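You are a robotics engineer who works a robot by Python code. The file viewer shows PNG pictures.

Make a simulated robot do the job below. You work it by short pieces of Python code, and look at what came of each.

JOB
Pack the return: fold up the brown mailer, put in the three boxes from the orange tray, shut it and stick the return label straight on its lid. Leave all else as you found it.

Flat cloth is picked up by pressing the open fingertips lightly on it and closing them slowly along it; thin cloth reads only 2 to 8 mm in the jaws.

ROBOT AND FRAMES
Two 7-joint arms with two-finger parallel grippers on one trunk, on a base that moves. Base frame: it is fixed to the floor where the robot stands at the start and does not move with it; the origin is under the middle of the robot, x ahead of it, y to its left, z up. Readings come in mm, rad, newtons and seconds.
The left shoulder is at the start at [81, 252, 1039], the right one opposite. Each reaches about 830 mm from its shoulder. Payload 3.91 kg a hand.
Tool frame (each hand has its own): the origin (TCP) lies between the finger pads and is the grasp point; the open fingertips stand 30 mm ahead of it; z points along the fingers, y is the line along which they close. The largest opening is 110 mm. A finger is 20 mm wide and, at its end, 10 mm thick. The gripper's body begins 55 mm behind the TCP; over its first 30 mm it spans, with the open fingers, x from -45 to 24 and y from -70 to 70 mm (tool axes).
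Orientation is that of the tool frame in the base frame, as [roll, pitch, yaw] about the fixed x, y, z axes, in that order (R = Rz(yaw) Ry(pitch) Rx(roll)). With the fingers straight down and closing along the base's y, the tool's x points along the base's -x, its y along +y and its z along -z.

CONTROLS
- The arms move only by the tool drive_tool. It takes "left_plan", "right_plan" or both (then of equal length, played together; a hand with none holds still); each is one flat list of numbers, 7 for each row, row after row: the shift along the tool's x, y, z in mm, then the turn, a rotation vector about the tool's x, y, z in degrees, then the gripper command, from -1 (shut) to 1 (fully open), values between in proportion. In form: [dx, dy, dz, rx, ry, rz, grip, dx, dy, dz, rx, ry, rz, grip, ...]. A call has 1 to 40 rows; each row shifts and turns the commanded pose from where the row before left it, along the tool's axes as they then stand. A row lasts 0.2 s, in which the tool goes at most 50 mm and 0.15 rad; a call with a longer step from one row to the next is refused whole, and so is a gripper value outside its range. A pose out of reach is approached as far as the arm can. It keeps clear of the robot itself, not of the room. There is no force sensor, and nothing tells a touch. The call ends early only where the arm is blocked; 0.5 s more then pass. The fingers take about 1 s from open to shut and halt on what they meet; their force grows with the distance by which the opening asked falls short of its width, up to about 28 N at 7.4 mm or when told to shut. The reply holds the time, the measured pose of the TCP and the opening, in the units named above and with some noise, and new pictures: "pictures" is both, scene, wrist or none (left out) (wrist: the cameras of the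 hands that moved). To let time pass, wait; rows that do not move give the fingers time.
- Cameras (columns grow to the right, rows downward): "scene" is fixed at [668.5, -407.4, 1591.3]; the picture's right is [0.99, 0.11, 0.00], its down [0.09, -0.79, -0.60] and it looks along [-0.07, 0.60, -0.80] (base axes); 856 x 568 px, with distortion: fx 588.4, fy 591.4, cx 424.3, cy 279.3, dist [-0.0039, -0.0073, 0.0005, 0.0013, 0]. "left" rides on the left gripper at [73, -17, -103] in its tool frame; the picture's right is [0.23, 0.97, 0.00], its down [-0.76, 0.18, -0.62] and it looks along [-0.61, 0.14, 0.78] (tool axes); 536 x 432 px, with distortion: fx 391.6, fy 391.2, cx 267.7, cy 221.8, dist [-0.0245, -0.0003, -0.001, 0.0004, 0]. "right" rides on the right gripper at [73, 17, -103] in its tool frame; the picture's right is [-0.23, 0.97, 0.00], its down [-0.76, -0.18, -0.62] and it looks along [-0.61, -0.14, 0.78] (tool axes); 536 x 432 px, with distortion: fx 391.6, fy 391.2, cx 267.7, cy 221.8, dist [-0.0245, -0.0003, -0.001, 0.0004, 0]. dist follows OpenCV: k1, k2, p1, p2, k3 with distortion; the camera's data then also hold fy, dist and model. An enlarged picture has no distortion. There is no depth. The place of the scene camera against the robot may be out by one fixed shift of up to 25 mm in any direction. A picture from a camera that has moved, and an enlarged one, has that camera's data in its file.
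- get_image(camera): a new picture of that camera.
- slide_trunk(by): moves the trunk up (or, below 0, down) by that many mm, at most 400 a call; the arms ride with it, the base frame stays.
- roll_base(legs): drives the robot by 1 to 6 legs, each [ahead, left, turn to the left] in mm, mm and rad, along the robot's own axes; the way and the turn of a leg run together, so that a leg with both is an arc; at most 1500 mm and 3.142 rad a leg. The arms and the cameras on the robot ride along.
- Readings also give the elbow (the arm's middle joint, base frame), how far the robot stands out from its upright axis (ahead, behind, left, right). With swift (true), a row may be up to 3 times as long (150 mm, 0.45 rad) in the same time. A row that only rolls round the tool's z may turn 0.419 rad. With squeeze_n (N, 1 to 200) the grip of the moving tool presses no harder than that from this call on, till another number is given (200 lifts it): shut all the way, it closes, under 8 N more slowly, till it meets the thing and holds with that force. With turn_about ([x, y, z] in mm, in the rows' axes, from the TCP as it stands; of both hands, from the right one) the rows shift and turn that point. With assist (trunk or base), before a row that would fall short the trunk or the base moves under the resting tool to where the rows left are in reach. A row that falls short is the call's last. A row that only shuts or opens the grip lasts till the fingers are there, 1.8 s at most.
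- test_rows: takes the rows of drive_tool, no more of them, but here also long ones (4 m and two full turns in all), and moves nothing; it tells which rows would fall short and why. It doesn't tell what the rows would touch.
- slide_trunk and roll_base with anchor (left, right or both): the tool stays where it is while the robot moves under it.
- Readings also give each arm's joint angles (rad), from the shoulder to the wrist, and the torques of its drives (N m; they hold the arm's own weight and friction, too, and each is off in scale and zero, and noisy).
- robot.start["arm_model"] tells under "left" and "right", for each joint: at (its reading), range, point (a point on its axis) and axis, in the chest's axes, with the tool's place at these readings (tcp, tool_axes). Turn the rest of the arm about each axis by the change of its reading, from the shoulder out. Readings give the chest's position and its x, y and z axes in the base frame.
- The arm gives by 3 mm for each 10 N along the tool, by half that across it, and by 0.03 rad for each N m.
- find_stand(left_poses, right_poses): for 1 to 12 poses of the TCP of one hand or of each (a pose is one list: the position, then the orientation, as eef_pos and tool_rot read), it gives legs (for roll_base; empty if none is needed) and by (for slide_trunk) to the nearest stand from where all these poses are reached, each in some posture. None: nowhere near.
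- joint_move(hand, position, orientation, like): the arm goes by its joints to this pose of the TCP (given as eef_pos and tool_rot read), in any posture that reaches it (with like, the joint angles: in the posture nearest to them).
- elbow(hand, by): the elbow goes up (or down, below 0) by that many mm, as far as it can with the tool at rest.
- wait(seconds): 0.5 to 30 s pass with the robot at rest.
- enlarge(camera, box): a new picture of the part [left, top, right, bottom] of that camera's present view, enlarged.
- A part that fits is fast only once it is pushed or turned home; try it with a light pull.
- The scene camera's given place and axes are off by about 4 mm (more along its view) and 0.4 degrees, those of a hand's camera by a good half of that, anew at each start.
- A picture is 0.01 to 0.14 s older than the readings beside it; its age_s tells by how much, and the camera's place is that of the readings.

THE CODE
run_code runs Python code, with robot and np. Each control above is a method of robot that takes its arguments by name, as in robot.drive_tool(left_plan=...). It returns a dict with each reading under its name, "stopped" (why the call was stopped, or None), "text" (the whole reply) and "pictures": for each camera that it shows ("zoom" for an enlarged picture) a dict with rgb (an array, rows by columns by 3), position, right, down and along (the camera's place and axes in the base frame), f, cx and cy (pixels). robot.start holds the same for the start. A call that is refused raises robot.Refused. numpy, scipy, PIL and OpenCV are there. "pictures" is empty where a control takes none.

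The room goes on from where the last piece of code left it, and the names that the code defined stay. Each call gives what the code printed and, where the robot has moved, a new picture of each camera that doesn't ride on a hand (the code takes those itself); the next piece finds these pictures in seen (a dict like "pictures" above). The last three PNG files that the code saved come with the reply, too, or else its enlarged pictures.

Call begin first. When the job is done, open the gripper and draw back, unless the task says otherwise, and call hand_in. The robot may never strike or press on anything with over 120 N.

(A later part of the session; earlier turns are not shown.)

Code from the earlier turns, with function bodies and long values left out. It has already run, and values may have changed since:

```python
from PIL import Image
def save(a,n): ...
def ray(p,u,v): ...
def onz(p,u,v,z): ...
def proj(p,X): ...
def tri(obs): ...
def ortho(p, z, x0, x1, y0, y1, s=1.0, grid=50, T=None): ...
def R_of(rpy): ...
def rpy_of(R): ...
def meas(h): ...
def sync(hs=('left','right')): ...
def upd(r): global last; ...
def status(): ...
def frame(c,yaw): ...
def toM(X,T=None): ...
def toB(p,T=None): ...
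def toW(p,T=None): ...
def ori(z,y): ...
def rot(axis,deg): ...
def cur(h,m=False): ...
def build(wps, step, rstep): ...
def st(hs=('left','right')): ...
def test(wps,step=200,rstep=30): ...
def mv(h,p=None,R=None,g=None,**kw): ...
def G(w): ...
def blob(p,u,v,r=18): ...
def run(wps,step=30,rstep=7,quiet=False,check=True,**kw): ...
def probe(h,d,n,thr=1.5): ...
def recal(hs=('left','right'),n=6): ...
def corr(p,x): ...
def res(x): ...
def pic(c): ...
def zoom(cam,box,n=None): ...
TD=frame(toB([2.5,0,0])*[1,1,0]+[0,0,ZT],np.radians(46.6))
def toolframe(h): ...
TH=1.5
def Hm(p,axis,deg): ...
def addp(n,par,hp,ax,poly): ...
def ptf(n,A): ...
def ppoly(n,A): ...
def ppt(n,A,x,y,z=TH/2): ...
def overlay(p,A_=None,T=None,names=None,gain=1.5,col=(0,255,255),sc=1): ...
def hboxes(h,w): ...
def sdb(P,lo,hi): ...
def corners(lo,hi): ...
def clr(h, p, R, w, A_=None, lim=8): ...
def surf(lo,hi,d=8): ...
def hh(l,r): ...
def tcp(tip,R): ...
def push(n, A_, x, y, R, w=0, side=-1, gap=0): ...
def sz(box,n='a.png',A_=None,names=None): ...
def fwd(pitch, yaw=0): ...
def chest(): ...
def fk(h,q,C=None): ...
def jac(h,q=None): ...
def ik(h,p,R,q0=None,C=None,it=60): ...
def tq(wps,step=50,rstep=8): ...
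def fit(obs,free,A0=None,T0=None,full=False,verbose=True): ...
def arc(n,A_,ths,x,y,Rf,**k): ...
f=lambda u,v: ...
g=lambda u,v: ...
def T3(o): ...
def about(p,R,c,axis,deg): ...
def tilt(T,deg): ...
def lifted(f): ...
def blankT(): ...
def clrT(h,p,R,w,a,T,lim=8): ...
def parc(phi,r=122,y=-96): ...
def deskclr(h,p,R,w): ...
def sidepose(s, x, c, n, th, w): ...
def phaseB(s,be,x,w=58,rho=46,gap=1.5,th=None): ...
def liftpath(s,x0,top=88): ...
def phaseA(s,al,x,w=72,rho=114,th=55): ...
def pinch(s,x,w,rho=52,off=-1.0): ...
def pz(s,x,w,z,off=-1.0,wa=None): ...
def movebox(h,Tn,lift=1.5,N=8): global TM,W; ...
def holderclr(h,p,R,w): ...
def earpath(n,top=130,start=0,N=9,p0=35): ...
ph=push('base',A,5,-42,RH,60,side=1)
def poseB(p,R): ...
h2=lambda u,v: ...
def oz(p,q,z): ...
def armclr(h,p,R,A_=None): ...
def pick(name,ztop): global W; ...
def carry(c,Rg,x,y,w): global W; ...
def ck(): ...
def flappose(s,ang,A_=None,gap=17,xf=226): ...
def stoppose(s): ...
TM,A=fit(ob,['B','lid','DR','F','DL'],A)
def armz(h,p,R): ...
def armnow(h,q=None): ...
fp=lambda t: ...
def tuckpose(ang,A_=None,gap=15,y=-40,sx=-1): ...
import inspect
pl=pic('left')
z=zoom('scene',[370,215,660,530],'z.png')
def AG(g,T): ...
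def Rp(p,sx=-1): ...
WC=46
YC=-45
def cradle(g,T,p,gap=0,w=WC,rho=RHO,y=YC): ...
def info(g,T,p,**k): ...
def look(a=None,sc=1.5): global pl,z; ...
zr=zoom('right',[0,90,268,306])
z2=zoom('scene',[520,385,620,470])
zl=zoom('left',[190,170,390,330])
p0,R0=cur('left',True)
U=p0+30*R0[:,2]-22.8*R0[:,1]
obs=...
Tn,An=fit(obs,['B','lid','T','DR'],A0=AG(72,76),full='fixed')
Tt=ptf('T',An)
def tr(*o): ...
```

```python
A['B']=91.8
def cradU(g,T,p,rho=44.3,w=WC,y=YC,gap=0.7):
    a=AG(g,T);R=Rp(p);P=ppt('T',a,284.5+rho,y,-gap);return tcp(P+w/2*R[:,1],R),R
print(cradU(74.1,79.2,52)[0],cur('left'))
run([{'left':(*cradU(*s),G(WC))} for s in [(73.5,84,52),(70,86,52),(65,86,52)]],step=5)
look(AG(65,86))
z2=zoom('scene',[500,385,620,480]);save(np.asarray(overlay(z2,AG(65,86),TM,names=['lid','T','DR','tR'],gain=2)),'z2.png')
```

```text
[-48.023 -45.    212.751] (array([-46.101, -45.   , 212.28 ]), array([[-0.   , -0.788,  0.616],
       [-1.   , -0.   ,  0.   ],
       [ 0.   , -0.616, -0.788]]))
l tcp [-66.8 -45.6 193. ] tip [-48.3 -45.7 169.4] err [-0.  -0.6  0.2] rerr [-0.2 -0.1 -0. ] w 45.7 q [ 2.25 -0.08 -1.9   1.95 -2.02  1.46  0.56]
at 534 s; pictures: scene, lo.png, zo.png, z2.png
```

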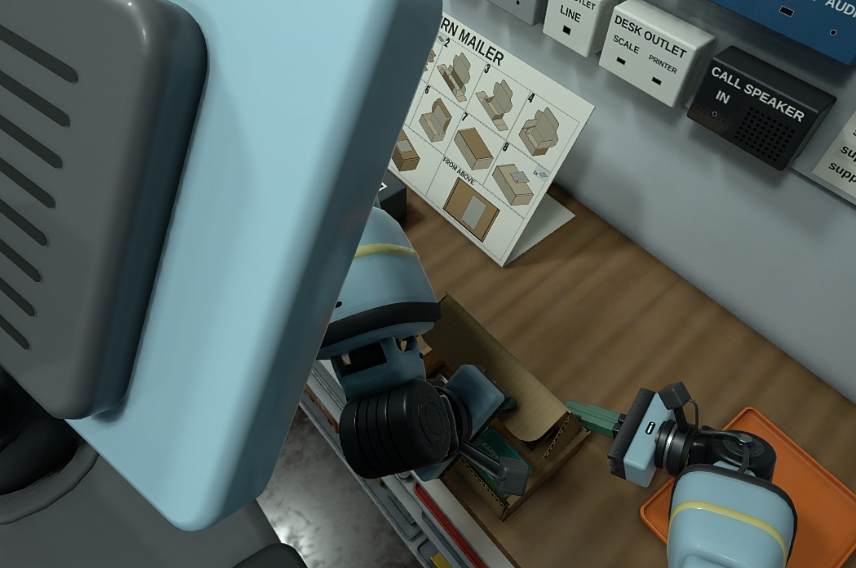

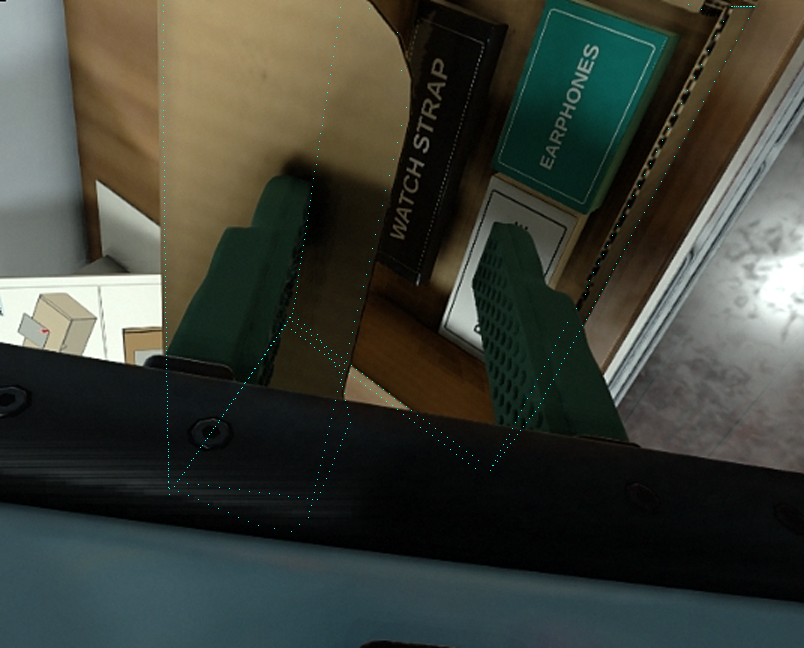

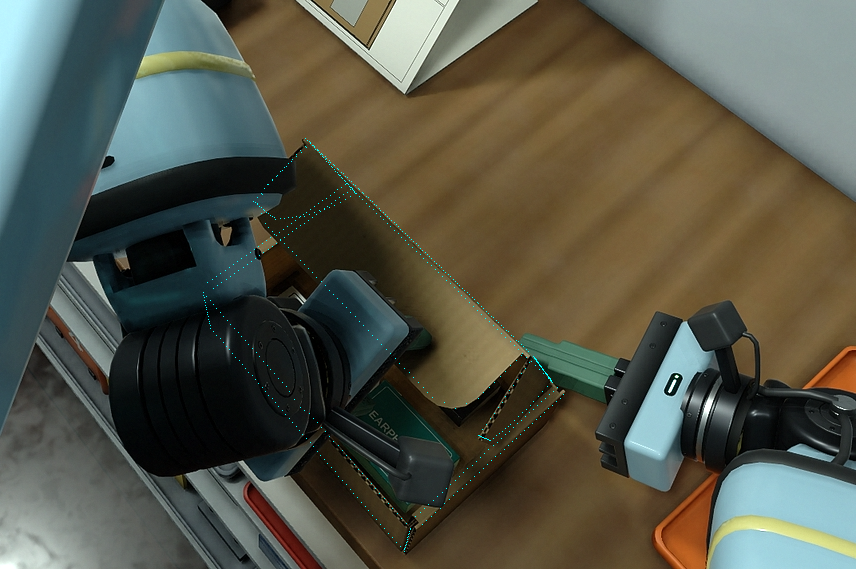

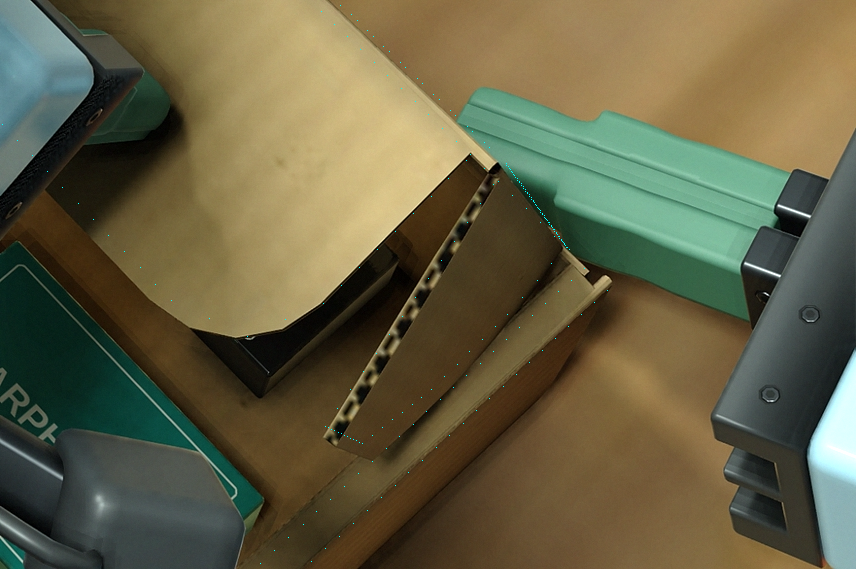

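```python
run([{'left':(*cradU(*s),G(WC))} for s in [(61,86,52),(57,85,52)]],step=4)
a=AG(57,85);look(a)
z2=zoom('scene',[490,390,610,485]);save(np.clip(z2['rgb']*2.,0,255).astype(np.uint8),'z2.png')
```

```text
l tcp [-82.6 -45.4 178. ] tip [-64.1 -45.5 154.4] err [-0.5 -0.4 -0.2] rerr [-0.2 -0.1 -0. ] w 45.6 q [ 2.23 -0.1  -1.92  1.98 -2.05  1.48  0.62]
at 536 s; pictures: scene, lo.png, zo.png, z2.png
```

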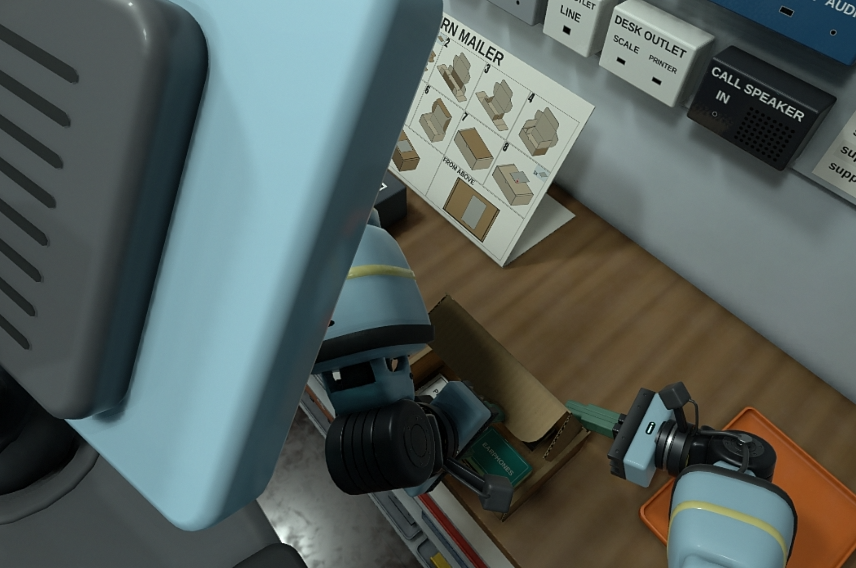

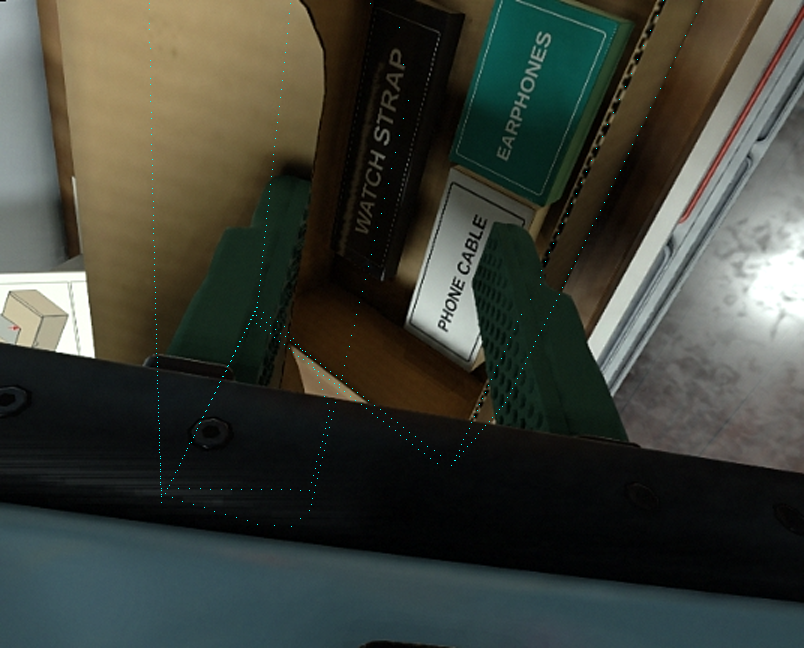

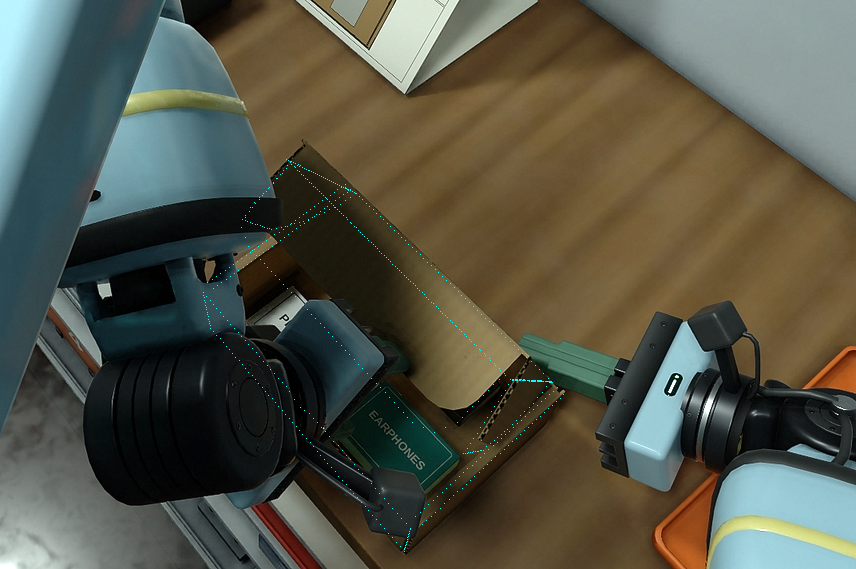

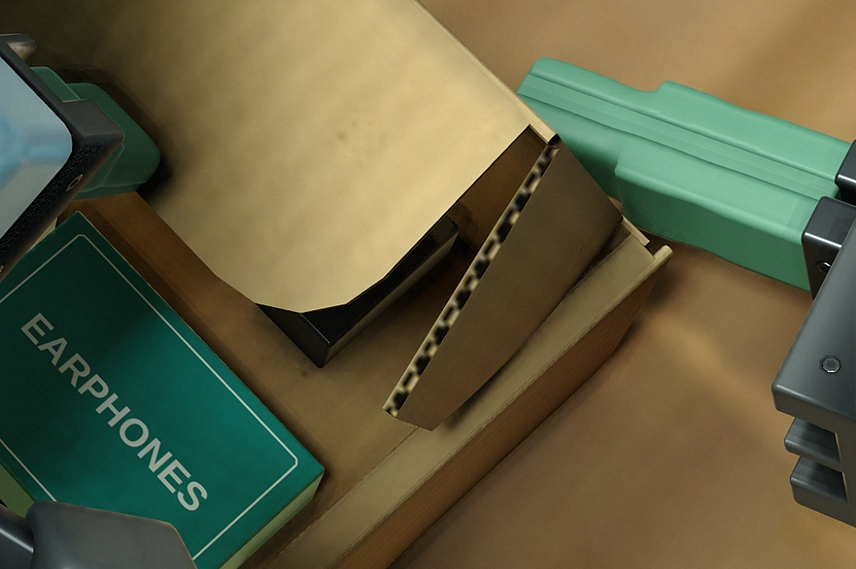

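```python
zr=zoom('right',[0,130,220,290]);save(np.clip(zr['rgb']*2.2,0,255).astype(np.uint8),'r.png')
z2=zoom('scene',[535,412,605,468]);save(np.clip(z2['rgb']*2.2,0,255).astype(np.uint8),'z2.png')
zl=zoom('left',[150,180,290,290]);save(np.clip(zl['rgb']*2.2,0,255).astype(np.uint8),'l.png')
```

```text
at 536 s; pictures: r.png, z2.png, l.png
```

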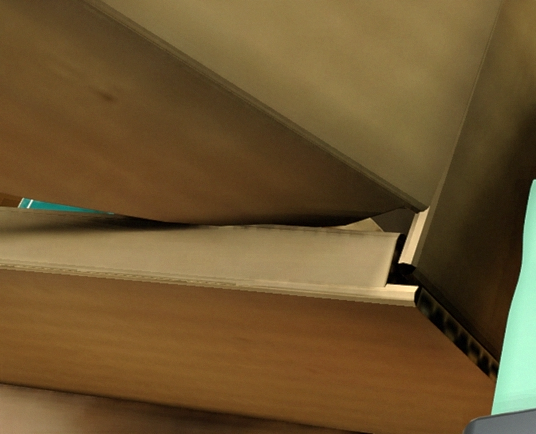

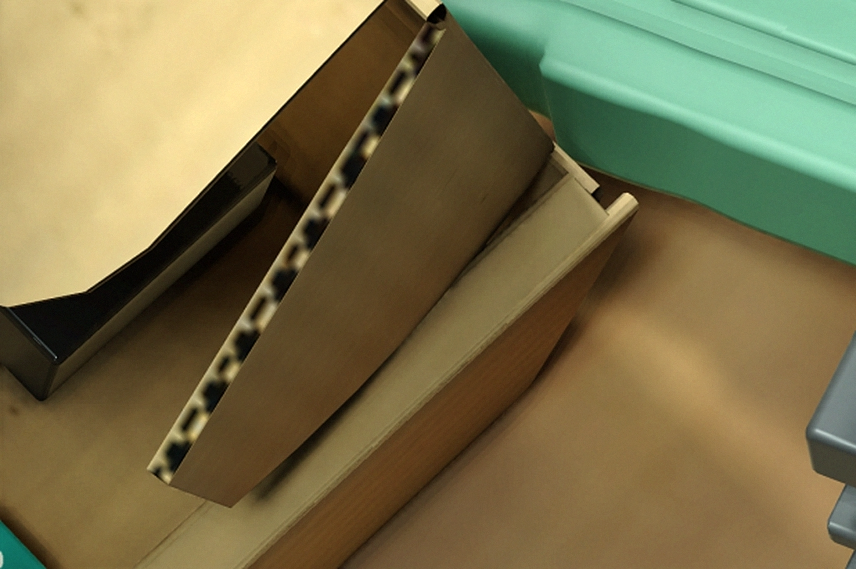

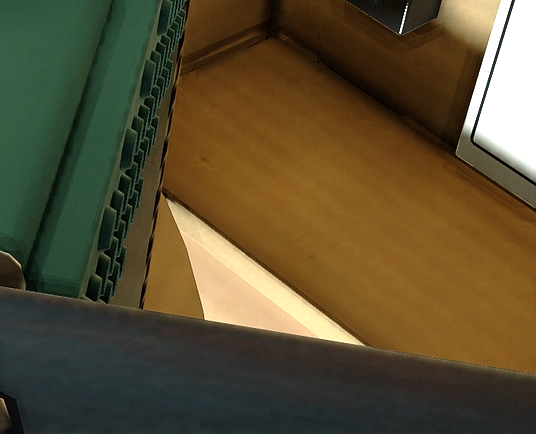

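```python
p0,R0=cur('left')
# ease off: follow the tuck back up with the finger sliding, lid springs back
wps=[{'left':(*cradU(*s,rho=58),G(WC))} for s in [(66,84,52),(70,76,52),(76,68,52),(82,60,52),(86,54,52)]]
print([w['left'][0].round(1) for w in wps],p0)
```

```text
[array([-78.3, -45. , 191.8]), array([-71.3, -45. , 207.5]), array([-56.4, -45. , 226. ]), array([-37.8, -45. , 242.4]), array([-23.1, -45. , 252.3])] [-82.136 -45.    178.19 ]
at 536 s; pictures: none, as the robot has not moved
```

```python
wps=[{'left':(*cradU(*s,rho=r),G(WC))} for s,r in [((66,83,52),58),((70,76,52),56),((76,68,52),54),((82,60,52),52),((88,55,52),52),((93,53,52),52)]]
q,R=wps[-1]['left'][:2];wps.append({'left':(q-40*R[:,2]+[-10,0,-8],R,G(WC))})
run(wps,step=10)
A['B']=88.5;A['lid']=0
look(A)
z2=zoom('scene',[520,340,640,460]);save(np.asarray(overlay(z2,A,TM,names=['lid','T','DR','tR'],gain=2)),'z2.png')
```

```text
l tcp [-31.4 -44.5 279.5] tip [-13.  -44.6 255.9] err [-0.6  0.5  0.9] rerr [-0.2 -0.   0. ] w 45.5 q [ 2.37  0.   -1.77  1.86 -1.87  1.47  0.34]
at 540 s; pictures: scene, lo.png, zo.png, z2.png
```

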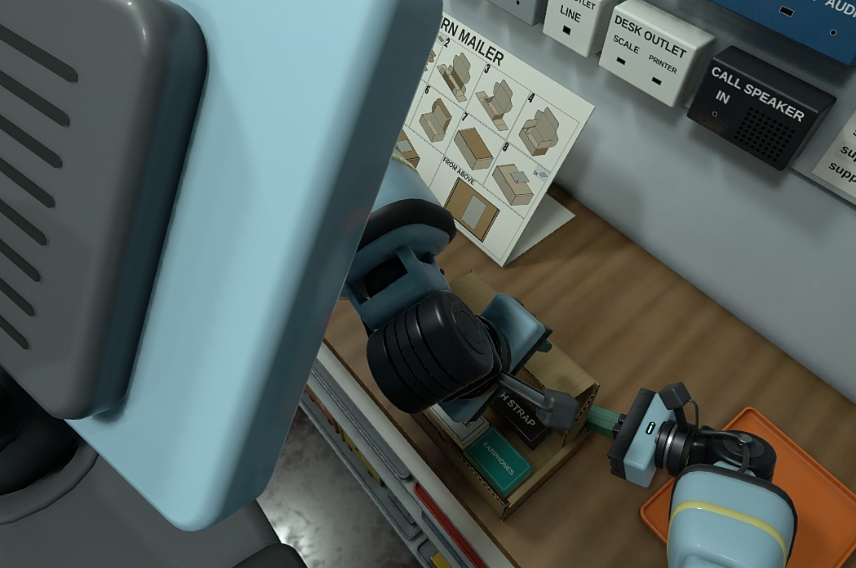

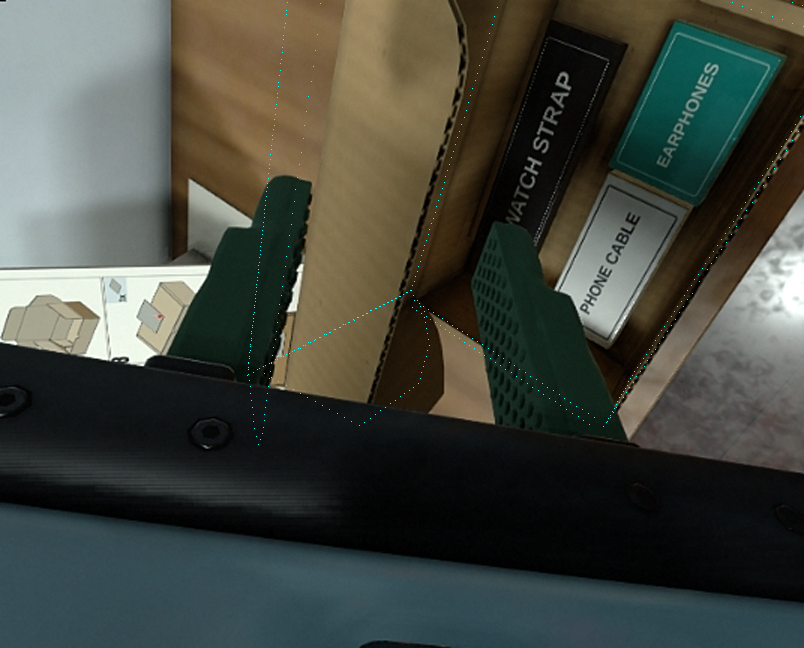

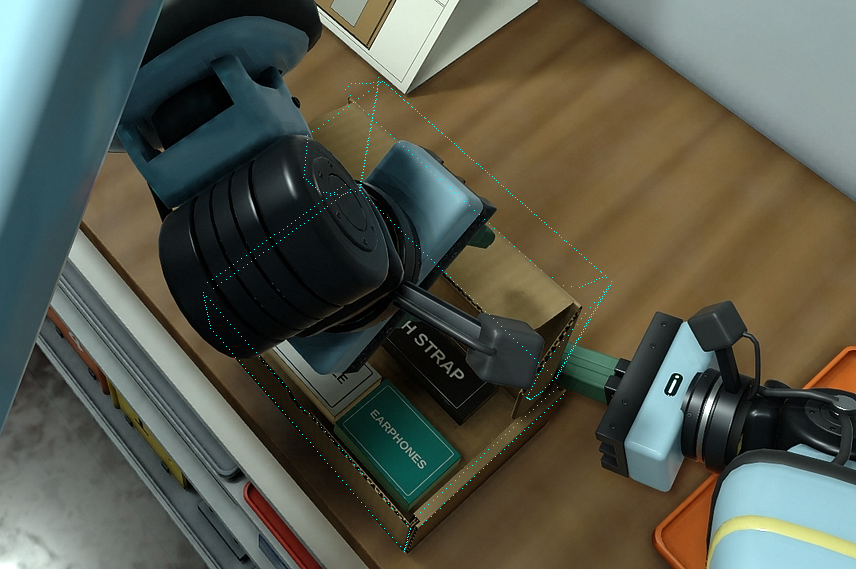

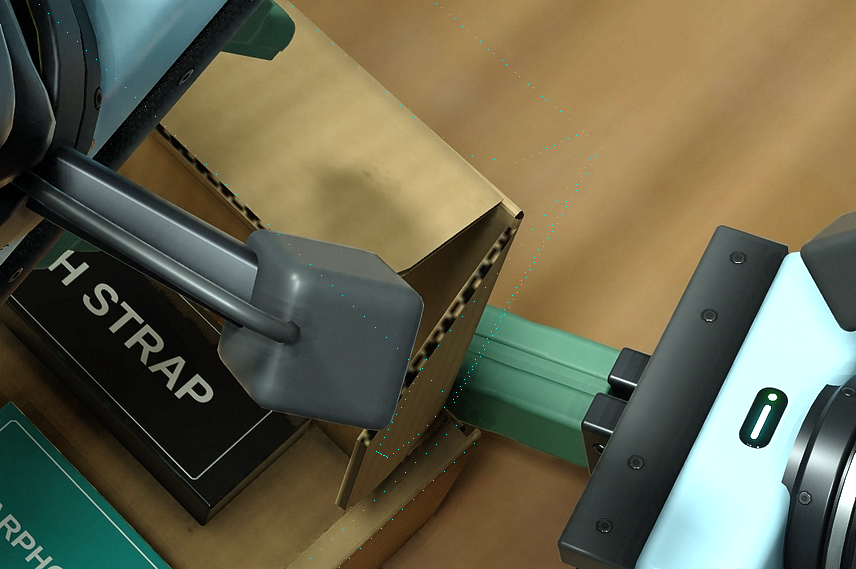

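```python
p0,R0=cur('left')
run([{'left':(p0+[-45,0,10],R0,G(WC))},{'left':(np.array([-130,60,270.]),R0,G(WC))}],step=25)
pl=pic('left');save(np.asarray(Image.fromarray(np.clip(pl['rgb']*1.5,0,255).astype(np.uint8)).resize((804,648))),'l.png')
z=zoom('scene',[370,215,660,530]);save(np.clip(z['rgb']*1.6,0,255).astype(np.uint8),'z.png')
z2=zoom('scene',[520,340,640,460]);save(np.clip(z2['rgb']*2.,0,255).astype(np.uint8),'z2.png')
```

```text
l tcp [-130.5   59.3  269.2] tip [-112.1   59.2  245.6] err [-0.5 -0.7 -0.8] rerr [-0.2 -0.   0. ] w 45.5 q [ 2.43  0.22 -1.74  2.41 -1.85  1.57  0.65]
at 542 s; pictures: scene, l.png, z.png, z2.png
```

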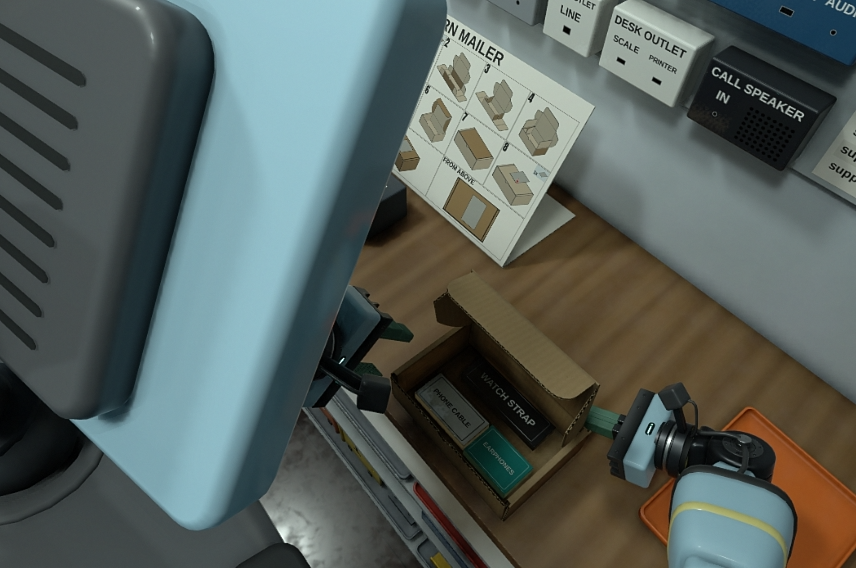

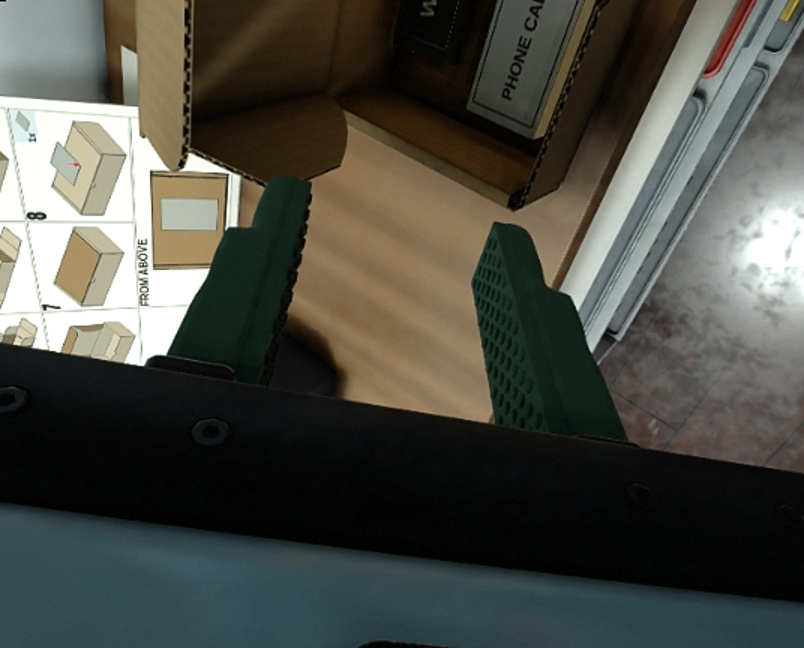

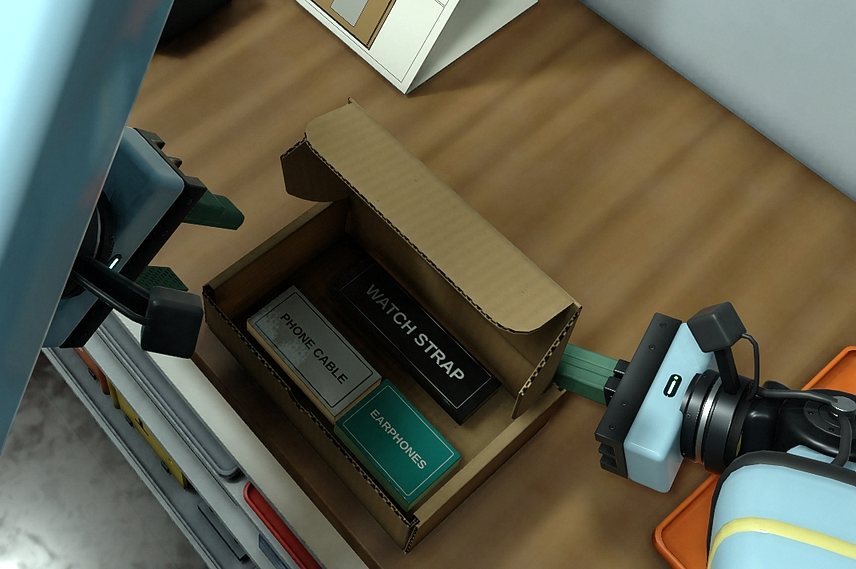

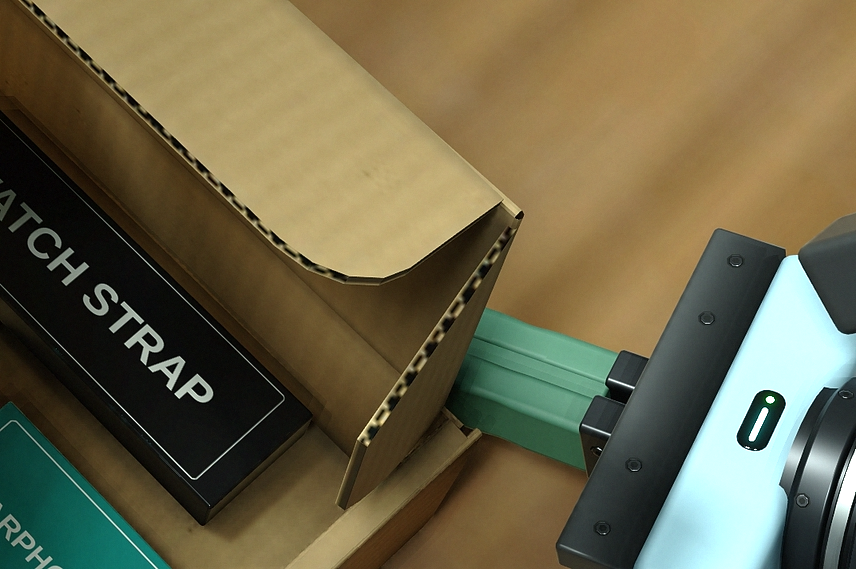

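```python
obs=[(z,'lid',284.5,104.7,350,99),(z2,'lid',284.5,-104.7,522,213),(z2,'lid',143,-104.7,446,407),(z2,'DR',257,-162.7,361,440),(z2,'DR',204.5,-162.7,339,505),
(z,'DL',257,162.7,281,156),(z,'DL',204.5,162.7,287,195),(pl,'DL',204.5,162.7,340/1.5,165/1.5),(pl,'lid',143,104.7,328/1.5,95/1.5),(z2,'T',286,-99.4,501,203),(z2,'T',326,-99.4,412,268)]
Tn,An=fit(obs,['B','lid','T','DR','DL'],A0=dict(A,lid=9,T=60),full='fixed')
print(180-An['B']-An['lid'])
save(np.asarray(overlay(z2,An,TM,names=['lid','T','DR','tR'],gain=2)),'z2.png');save(np.asarray(overlay(pl,An,TM,names=['lid','T','DL','tL','F'],sc=1.5)),'lo.png');save(np.asarray(overlay(z,An,TM,names=['lid','T','DL','DR','tL','tR','F'])),'zo.png')
A=An.copy()
for s,h in((1,'left'),(-1,'right')):
    for ang in (82,110,125,135):
        q,R=flappose(s,ang);print(h,ang,q.round(1),R[:,2].round(2),clr(h,q,R,2,dict(A,**{'DL' if s>0 else 'DR':ang})),armclr(h,q,R))
```

```text
dx,dy,yaw,dz,roll,pitch [-0.  0.  0.  0. -0. -0.] {'B': 91.6, 'lid': 6.2, 'T': 59.5, 'DR': 81.2, 'DL': 77.7} res [0.8 1.  1.4 0.1 0.1 0.3 3.6 1.9 3.9 0.3 0.7]
82.20031097732102
left 82 [ 14.6 110.5 145.6] [ 0.98 -0.14  0.13] {'DL': ('tip+', 1.0)} (105.5, {})
left 110 [ 16.9  87.9 146. ] [0.93 0.34 0.13] {'DL': ('tip-', 1.0)} (27.6, {})
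left 125 [ 22.5  77.  146.7] [0.81 0.57 0.11] {'lid': ('tip+', 7.5), 'DL': ('fin-', 1.0)} (15.1, {})
left 135 [ 27.7  70.8 147.4] [0.7  0.71 0.1 ] {'lid': ('tip+', 3.9), 'DL': ('fin-', 1.0)} (26.1, {'F': np.float64(22.7)})
right 82 [  14.6 -110.5  145.6] [0.98 0.14 0.13] {'DR': ('tip-', 1.0)} (0.1, {})
right 110 [ 16.9 -87.9 146. ] [ 0.93 -0.34  0.13] {'DR': ('tip+', 1.0)} (0.2, {})
right 125 [ 22.5 -77.  146.7] [ 0.81 -0.57  0.11] {'lid': ('tip-', 7.3), 'DR': ('fin+', 1.0)} (0.0, {'F': np.float64(29.1)})
right 135 [ 27.7 -70.8 147.4] [ 0.7  -0.71  0.1 ] {'lid': ('tip-', 4.0), 'DR': ('fin+', 1.0)} (0.1, {'F': np.float64(17.4)})
at 542 s; pictures: z2.png, lo.png, zo.png
```

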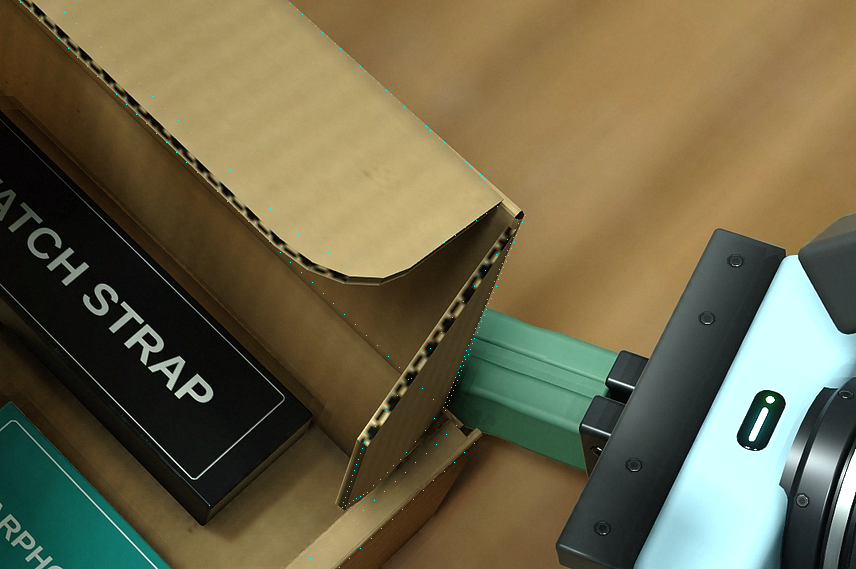

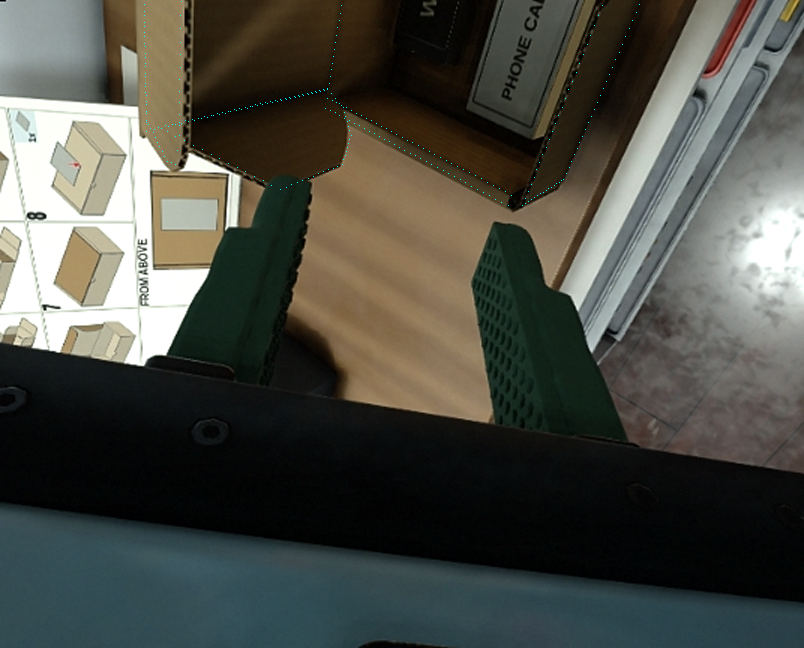

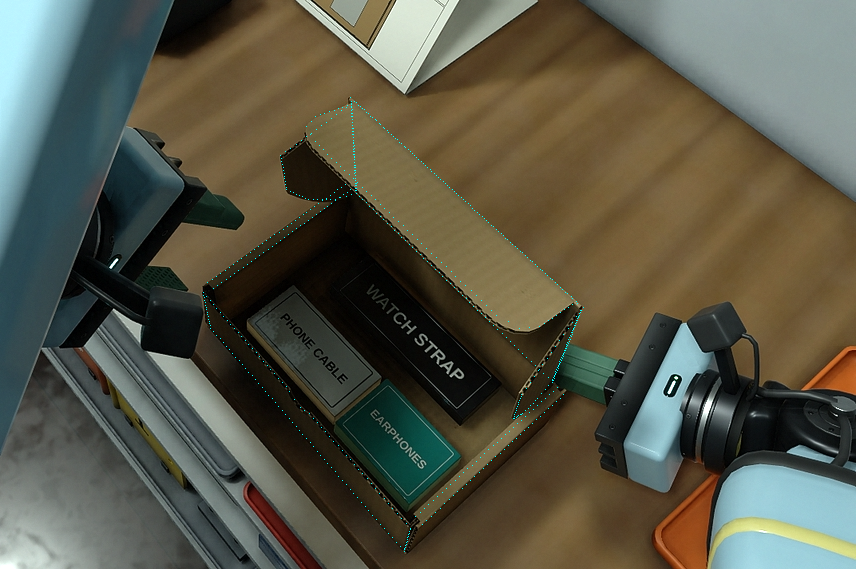

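```python
def ozM(p,q,zz): return toW(toB(oz(p,q,zz),TD))
for nm,q,zz in [('ear',(460,455),21),('ear',(410,505),21),('cab',(292,286),21),('cab',(247,322),21),('str',(500,381),16),('str',(460,411),16),('str',(369,258),16),('str',(331,284),16)]:
    print(nm,ozM(z,q,zz).round(1))
ps,Rs=stoppose(1);print(ps,Rs[:,2])
wl=[{'left':(np.array([-110,170,230.]),fwd(45,-45),G(0))},{'left':(ps+[0,35,70],Rs,-1)},{'left':(ps+[0,12,0],Rs,-1)},{'left':(ps,Rs,-1)}]
print(tq(wl))
for w in wl: print(armclr('left',*w['left'][:2]),clr('left',*w['left'][:2],0,A))
pr,Rr=cur('right');q,R=flappose(-1,81)
wr=[{'right':(pr+[12,0,0],Rr,-1)},{'right':(pr+[25,-80,60],Rr,-1)},{'right':(np.array([10,-230,160.]),fwd(15,50),G(34))},{'right':(q-62*R[:,2],R,G(34))},{'right':(q,R,G(34))}]+[{'right':(*flappose(-1,t,gap=20),-1)} for t in range(90,141,10)]
print(tq(wr))
for w in wr: print(armclr('right',*w['right'][:2]),clr('right',*w['right'][:2],2,A))
```

```text
ear [ -0.2 -92.8  21. ]
ear [-54.  -95.4  21. ]
cab [-5.5 91.4 21. ]
cab [-53.9  89.8  21. ]
str [ 67.4 -71.3  16. ]
str [ 26.1 -68.4  16. ]
str [63.  72.4 16. ]
str [22.3 74.4 16. ]
[-50.    148.481  51.284] [ 0.    -0.766 -0.643]
left hand would fall short: row 3, 4, 5, 6, 7, 8 (row 3: joint 4 at its end (1 is at the shoulder); short by 11.0 mm and 0.087 rad; another posture of the arm reaches the last pose; with assist the robot looks for a place from which the rows are in reach)
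(60.6, {}) {}
(0.1, {}) {}
(0.0, {}) {}
(0.0, {}) {'eFL': ('tip+', 7.4), 'SL': ('tip+', 3.5)}
every row is in reach
(0.1, {}) {}
(0.1, {}) {}
(0.0, {}) {}
(0.1, {}) {}
(0.1, {}) {'DR': ('fin-', 0.8)}
(0.0, {}) {'DR': ('fin+', -7.0)}
(0.1, {}) {'DR': ('tip+', -2.9)}
(0.2, {}) {'DR': ('tip+', 0.1)}
(0.0, {}) {'DR': ('tip+', 3.6)}
(0.0, {'F': np.float64(23.8)}) {'DR': ('tip+', 7.5)}
(0.0, {'F': np.float64(9.1), 'eFL': np.float64(23.8), 'SL': np.float64(24.0), 'tL': np.float64(21.9), 'IL': np.float64(21.9)}) {'lid': ('tip-', 4.1)}
at 542 s; pictures: scene
```

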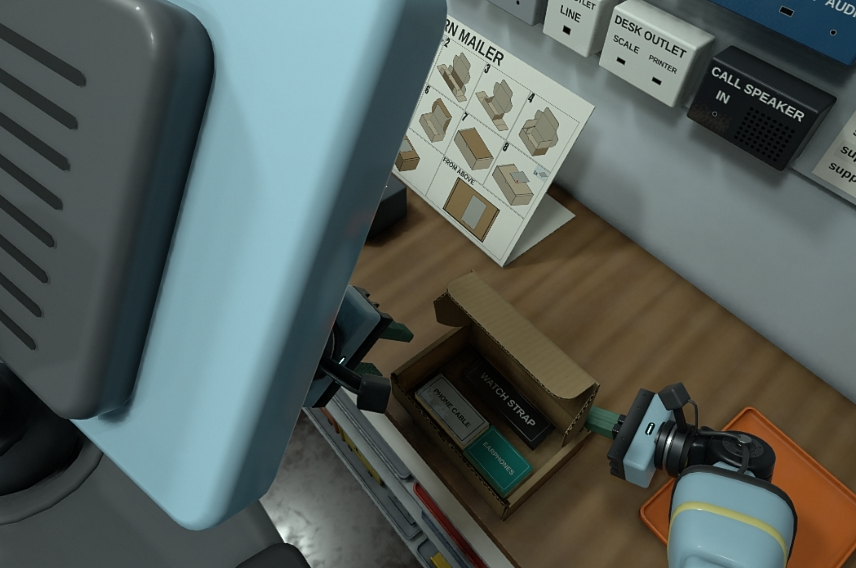

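```python
def flap2(s,ang,gap=19,tilt=9,xf=228,A_=None):
    n='DL' if s>0 else 'DR';a=dict(A if A_ is None else A_,**{n:ang});T=ptf(n,a)
    z=T[:3,:3]@[0,-s,0];x=T[:3,0];c,s_=np.cos(np.radians(tilt)),np.sin(np.radians(tilt))
    z,x=c*z-s_*x,c*x+s_*z;R=np.stack([x,np.cross(z,x),z],1)
    return tcp(toB([xf,s*(104+gap),TH/2],T),R),R
for t in (81,110,130,140):
    q,R=flap2(-1,t);print(t,q.round(0),R[:,2].round(2),armclr('right',q,R),clr('right',q,R,2,dict(A,DR=t),25))
p0,R0=cur('left')
wl=[{'left':(np.array([-80,140,200.]),R0,-1)},{'left':(np.array([-50,190,150.]),fwd(50,-90),-1)},{'left':(ps+[0,12,0],Rs,-1)},{'left':(ps,Rs,-1)}]
print(tq(wl))
for w in wl: print(armclr('left',*w['left'][:2]),clr('left',*w['left'][:2],0,A,25))
```

```text
81 [  12. -112.  152.] [ 0.99  0.15 -0.02] (0.2, {}) {'lid': ('tip+', 17.3), 'DR': ('tip-', 1.0)}
110 [ 14. -87. 152.] [ 0.94 -0.34 -0.03] (0.1, {}) {'lid': ('tip-', 12.5), 'DR': ('tip+', 1.0)}
130 [ 23. -73. 154.] [ 0.77 -0.63 -0.05] (0.0, {}) {'lid': ('tip-', 6.0), 'DR': ('fin+', 1.0)}
140 [ 29. -67. 154.] [ 0.65 -0.76 -0.07] (0.0, {'F': np.float64(29.9)}) {'lid': ('tip-', 2.8), 'DR': ('fin-', 1.0)}
every row is in reach
(0.0, {}) {}
(0.0, {}) {}
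(0.0, {}) {'F': ('tip+', 24.4), 'eFL': ('tip+', 19.4), 'SL': ('tip+', 15.4), 'IL': ('tip+', 21.9), 'desk': ('tip+', 24.3)}
(0.0, {}) {'F': ('tip+', 17.2), 'eFL': ('tip+', 7.4), 'SL': ('tip+', 3.5), 'tL': ('tip+', 24.4), 'IL': ('tip+', 10.0), 'desk': ('tip+', 24.3)}
at 542 s; pictures: scene
```

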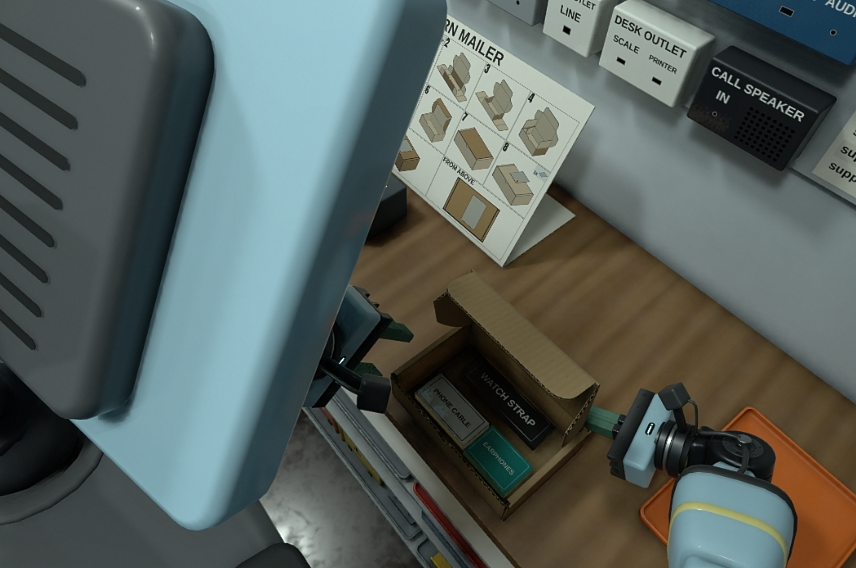

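```python
Rs=fwd(32,-90);ps=tcp([-45,117.5+5.5+1,36],Rs)
print(clr('left',ps,Rs,0,A,25),armclr('left',ps,Rs))
wl=wl[:2]+[{'left':(ps+[0,14,0],Rs,-1)},{'left':(ps,Rs,-1)}]
run(wl[:3]);run(wl[3:],step=6)
pr,Rr=cur('right');q,R=flap2(-1,81)
wr=[{'right':(pr+[10,-5,0],Rr,-1)},{'right':(pr+[20,-80,60],Rr,-1)},{'right':(np.array([0,-230,165.]),fwd(15,50),G(34))},{'right':(q-58*R[:,2],R,G(34))}]
print(tq(wr+[{'right':(q,R,G(34))}]+[{'right':(*flap2(-1,t),-1)} for t in range(90,141,10)]))
run(wr)
def lookh(h,a=None,names=['lid','T','F','DL','DR','tL','tR'],sc=1.5,box=[370,215,660,530]):
    global ph,z
    ph=pic(h);z=zoom('scene',box)
    save(np.asarray(overlay(ph,a,TM,names=names,sc=sc)),'ho.png');save(np.asarray(overlay(z,a,TM,names=names)),'zo.png')
lookh('right',A)
```

```text
{'F': ('tip+', 22.1), 'eFL': ('tip+', 7.2), 'SL': ('tip+', 2.9), 'tL': ('tip+', 22.2), 'IL': ('tip+', 9.5)} (0.0, {})
l tcp [-45.2 163.9  51.8] tip [-45.1 138.5  35.9] err [-0.2  0.5 -0.1] rerr [ 0.  -0.1  0.3] w 0.1 q [ 1.52  0.96 -1.72  1.81 -0.79  0.54 -1.46]
l tcp [-44.8 149.6  51.2] tip [-44.6 124.2  35.2] err [ 0.2  0.2 -0.7] rerr [ 0.1 -0.1  0.3] w 0.1 q [ 1.54  0.92 -1.74  1.82 -0.82  0.51 -1.41]
every row is in reach
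r tcp [ -46.1 -122.3  152.5] tip [ -16.5 -117.5  151.7] err [-1.  -1.7 -0.9] rerr [-0.1  0.2  0.2] w 34.1 q [ 0.21  0.42 -0.54  2.35 -0.72 -0.69 -2.28]
at 552 s; pictures: scene, ho.png, zo.png
```

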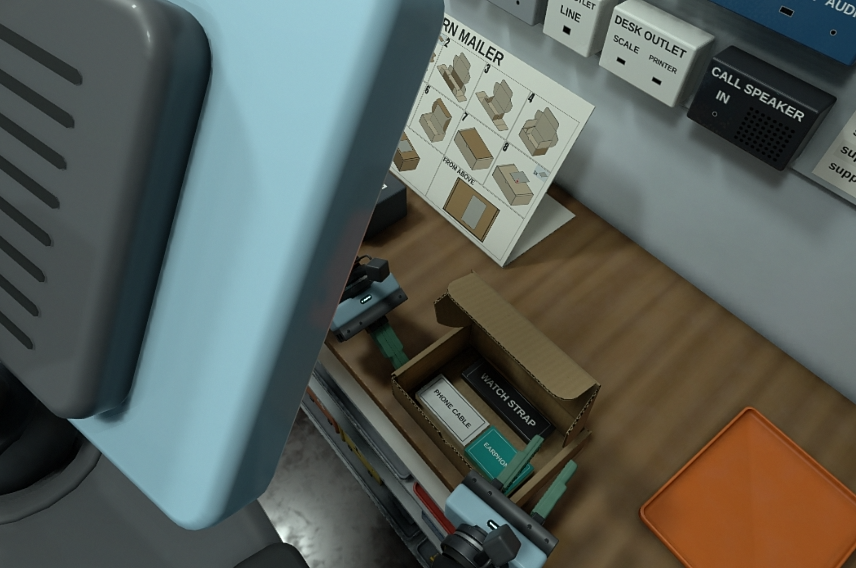

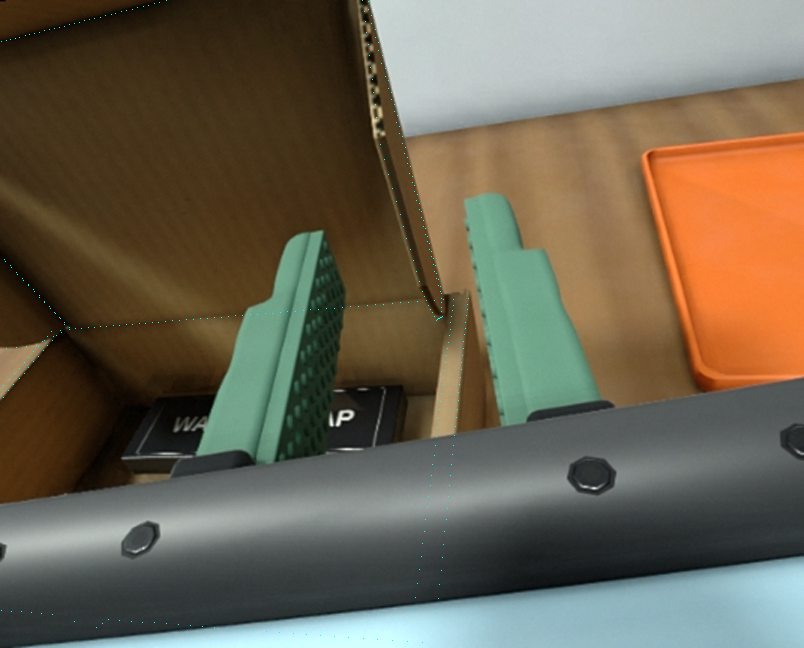

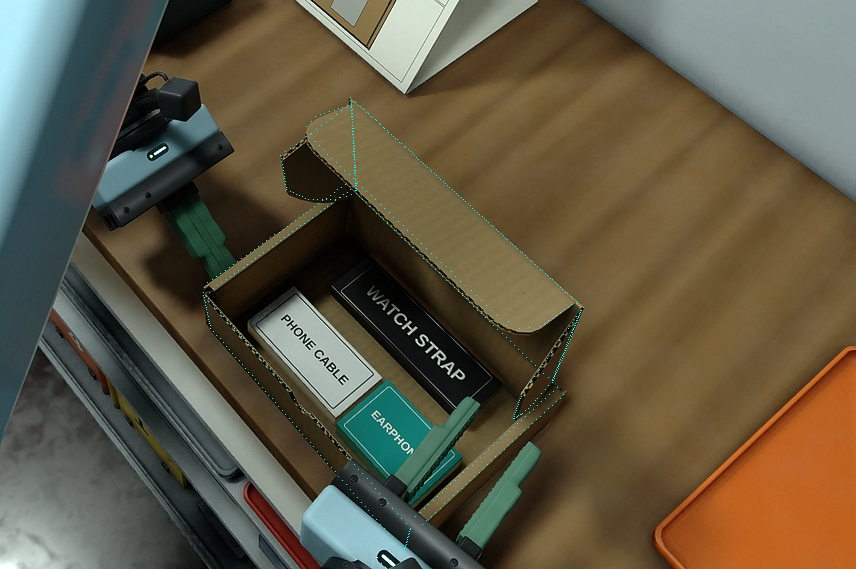

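```python
q,R=flap2(-1,81)
run([{'right':(q,R,G(34))}],step=20)
run([{'right':(q,R,-1),'n':1}],squeeze_n=15)
run([{'right':(*flap2(-1,t),-1)} for t in [87,94,101,108,115,122,129,136]],squeeze_n=15)
lookh('right',dict(A,DR=136))
```

```text
r tcp [  11.5 -111.   150.8] tip [  41.1 -106.4  150. ] err [-0.7  0.6 -1.3] rerr [-0.   0.2 -0.1] w 34.1 q [ 0.39  0.37 -0.56  2.2  -0.64 -0.7  -2.29]
r tcp [  12.1 -111.6  152.4] tip [  41.7 -107.   151.5] err [-0.1 -0.   0.3] rerr [-0.1  0.4  0. ] w 1.9 q [ 0.39  0.38 -0.56  2.2  -0.64 -0.7  -2.29]
r tcp [ 27.8 -69.9 153.5] tip [ 48.9 -91.1 151.6] err [ 1.5 -0.8 -0.5] rerr [ 0.2 -0.1  0.1] w 2.5 q [ 0.66 -0.19 -0.74  1.64 -1.45 -1.59 -1.87]
at 557 s; pictures: scene, ho.png, zo.png
```

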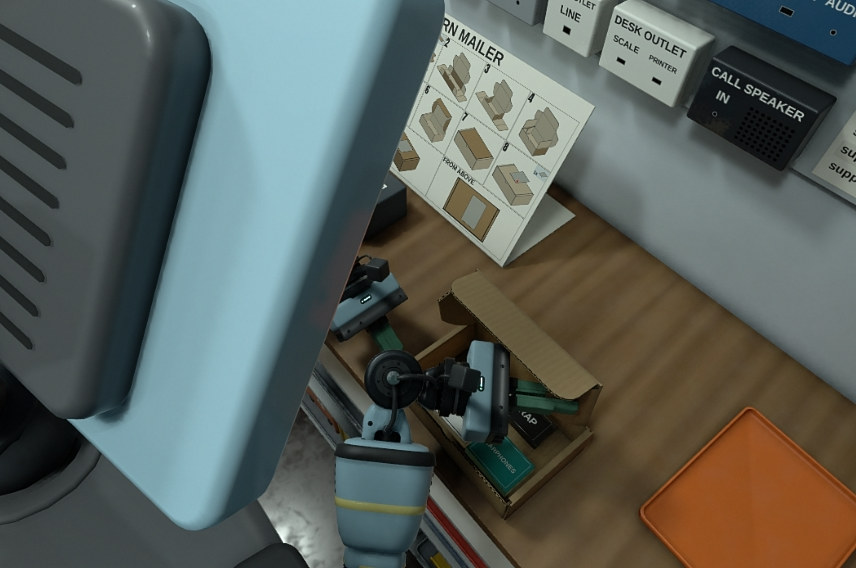

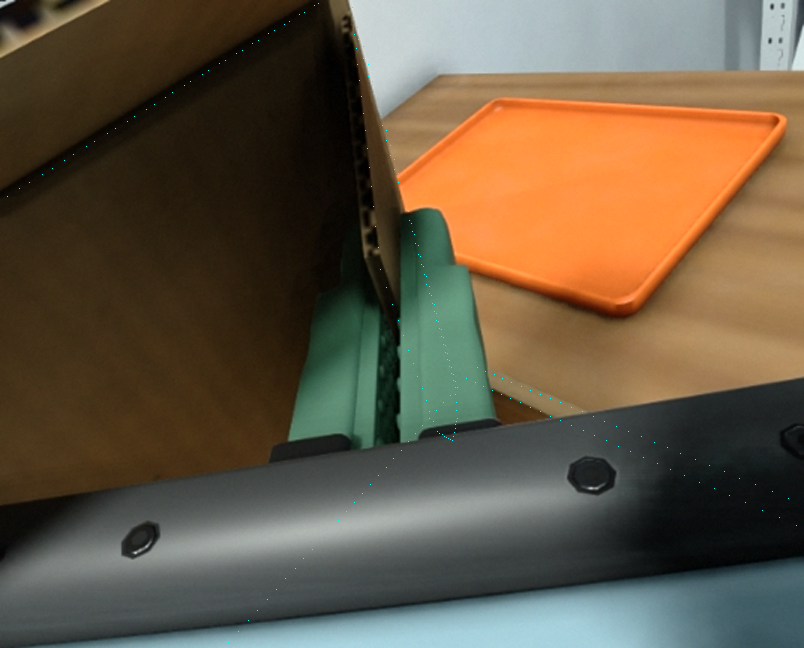

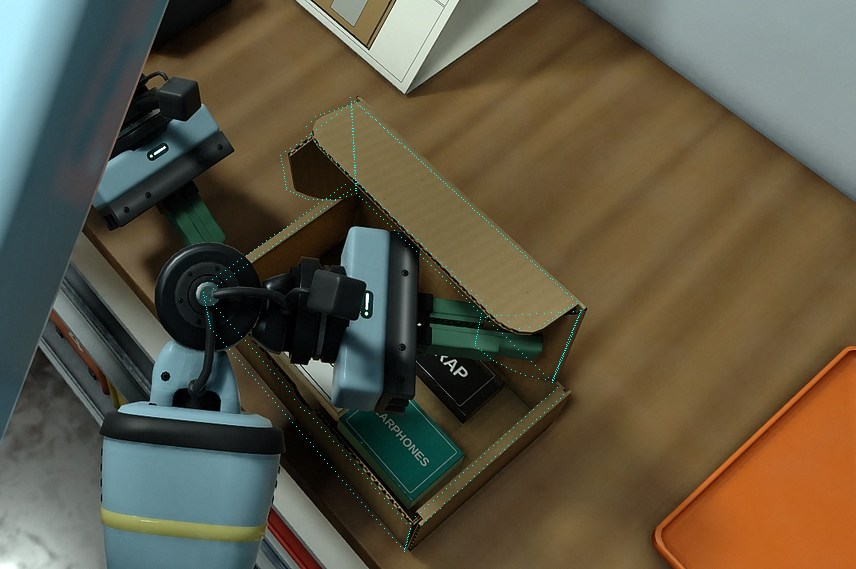

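```python
run([{'right':(*flap2(-1,t),-1)} for t in [129,122,115,108,101,96]],squeeze_n=15)
q,R=flap2(-1,96)
run([{'right':(q,R,G(34)),'n':1}])
q,R=flap2(-1,86)
run([{'right':(q,R,G(34))},{'right':(q-58*R[:,2],R,G(34))}],step=20)
lookh('right',dict(A,DR=92))
zr=zoom('right',[220,20,380,260]);save(np.clip(zr['rgb']*1.7,0,255).astype(np.uint8),'r.png')
```

```text
r tcp [ 12.2 -99.3 151.6] tip [  42.1 -102.4  150.9] err [ 0.4 -0.4 -0.4] rerr [ 0.1  0.  -0.1] w 2.5 q [ 0.53  0.32 -0.78  2.13 -0.95 -1.08 -2.03]
r tcp [ 12.2 -98.9 151.6] tip [  42. -102.  151.] err [ 0.3  0.  -0.4] rerr [ 0.  -0.  -0.1] w 33.8 q [ 0.53  0.32 -0.78  2.13 -0.95 -1.08 -2.03]
r tcp [ -45.8 -113.   154. ] tip [ -15.9 -111.   153.3] err [ 0.4 -1.6  0.8] rerr [ 0.   0.1 -0.1] w 33.8 q [ 0.39  0.53 -0.79  2.33 -0.9  -0.97 -2.02]
at 561 s; pictures: scene, ho.png, zo.png, r.png
```

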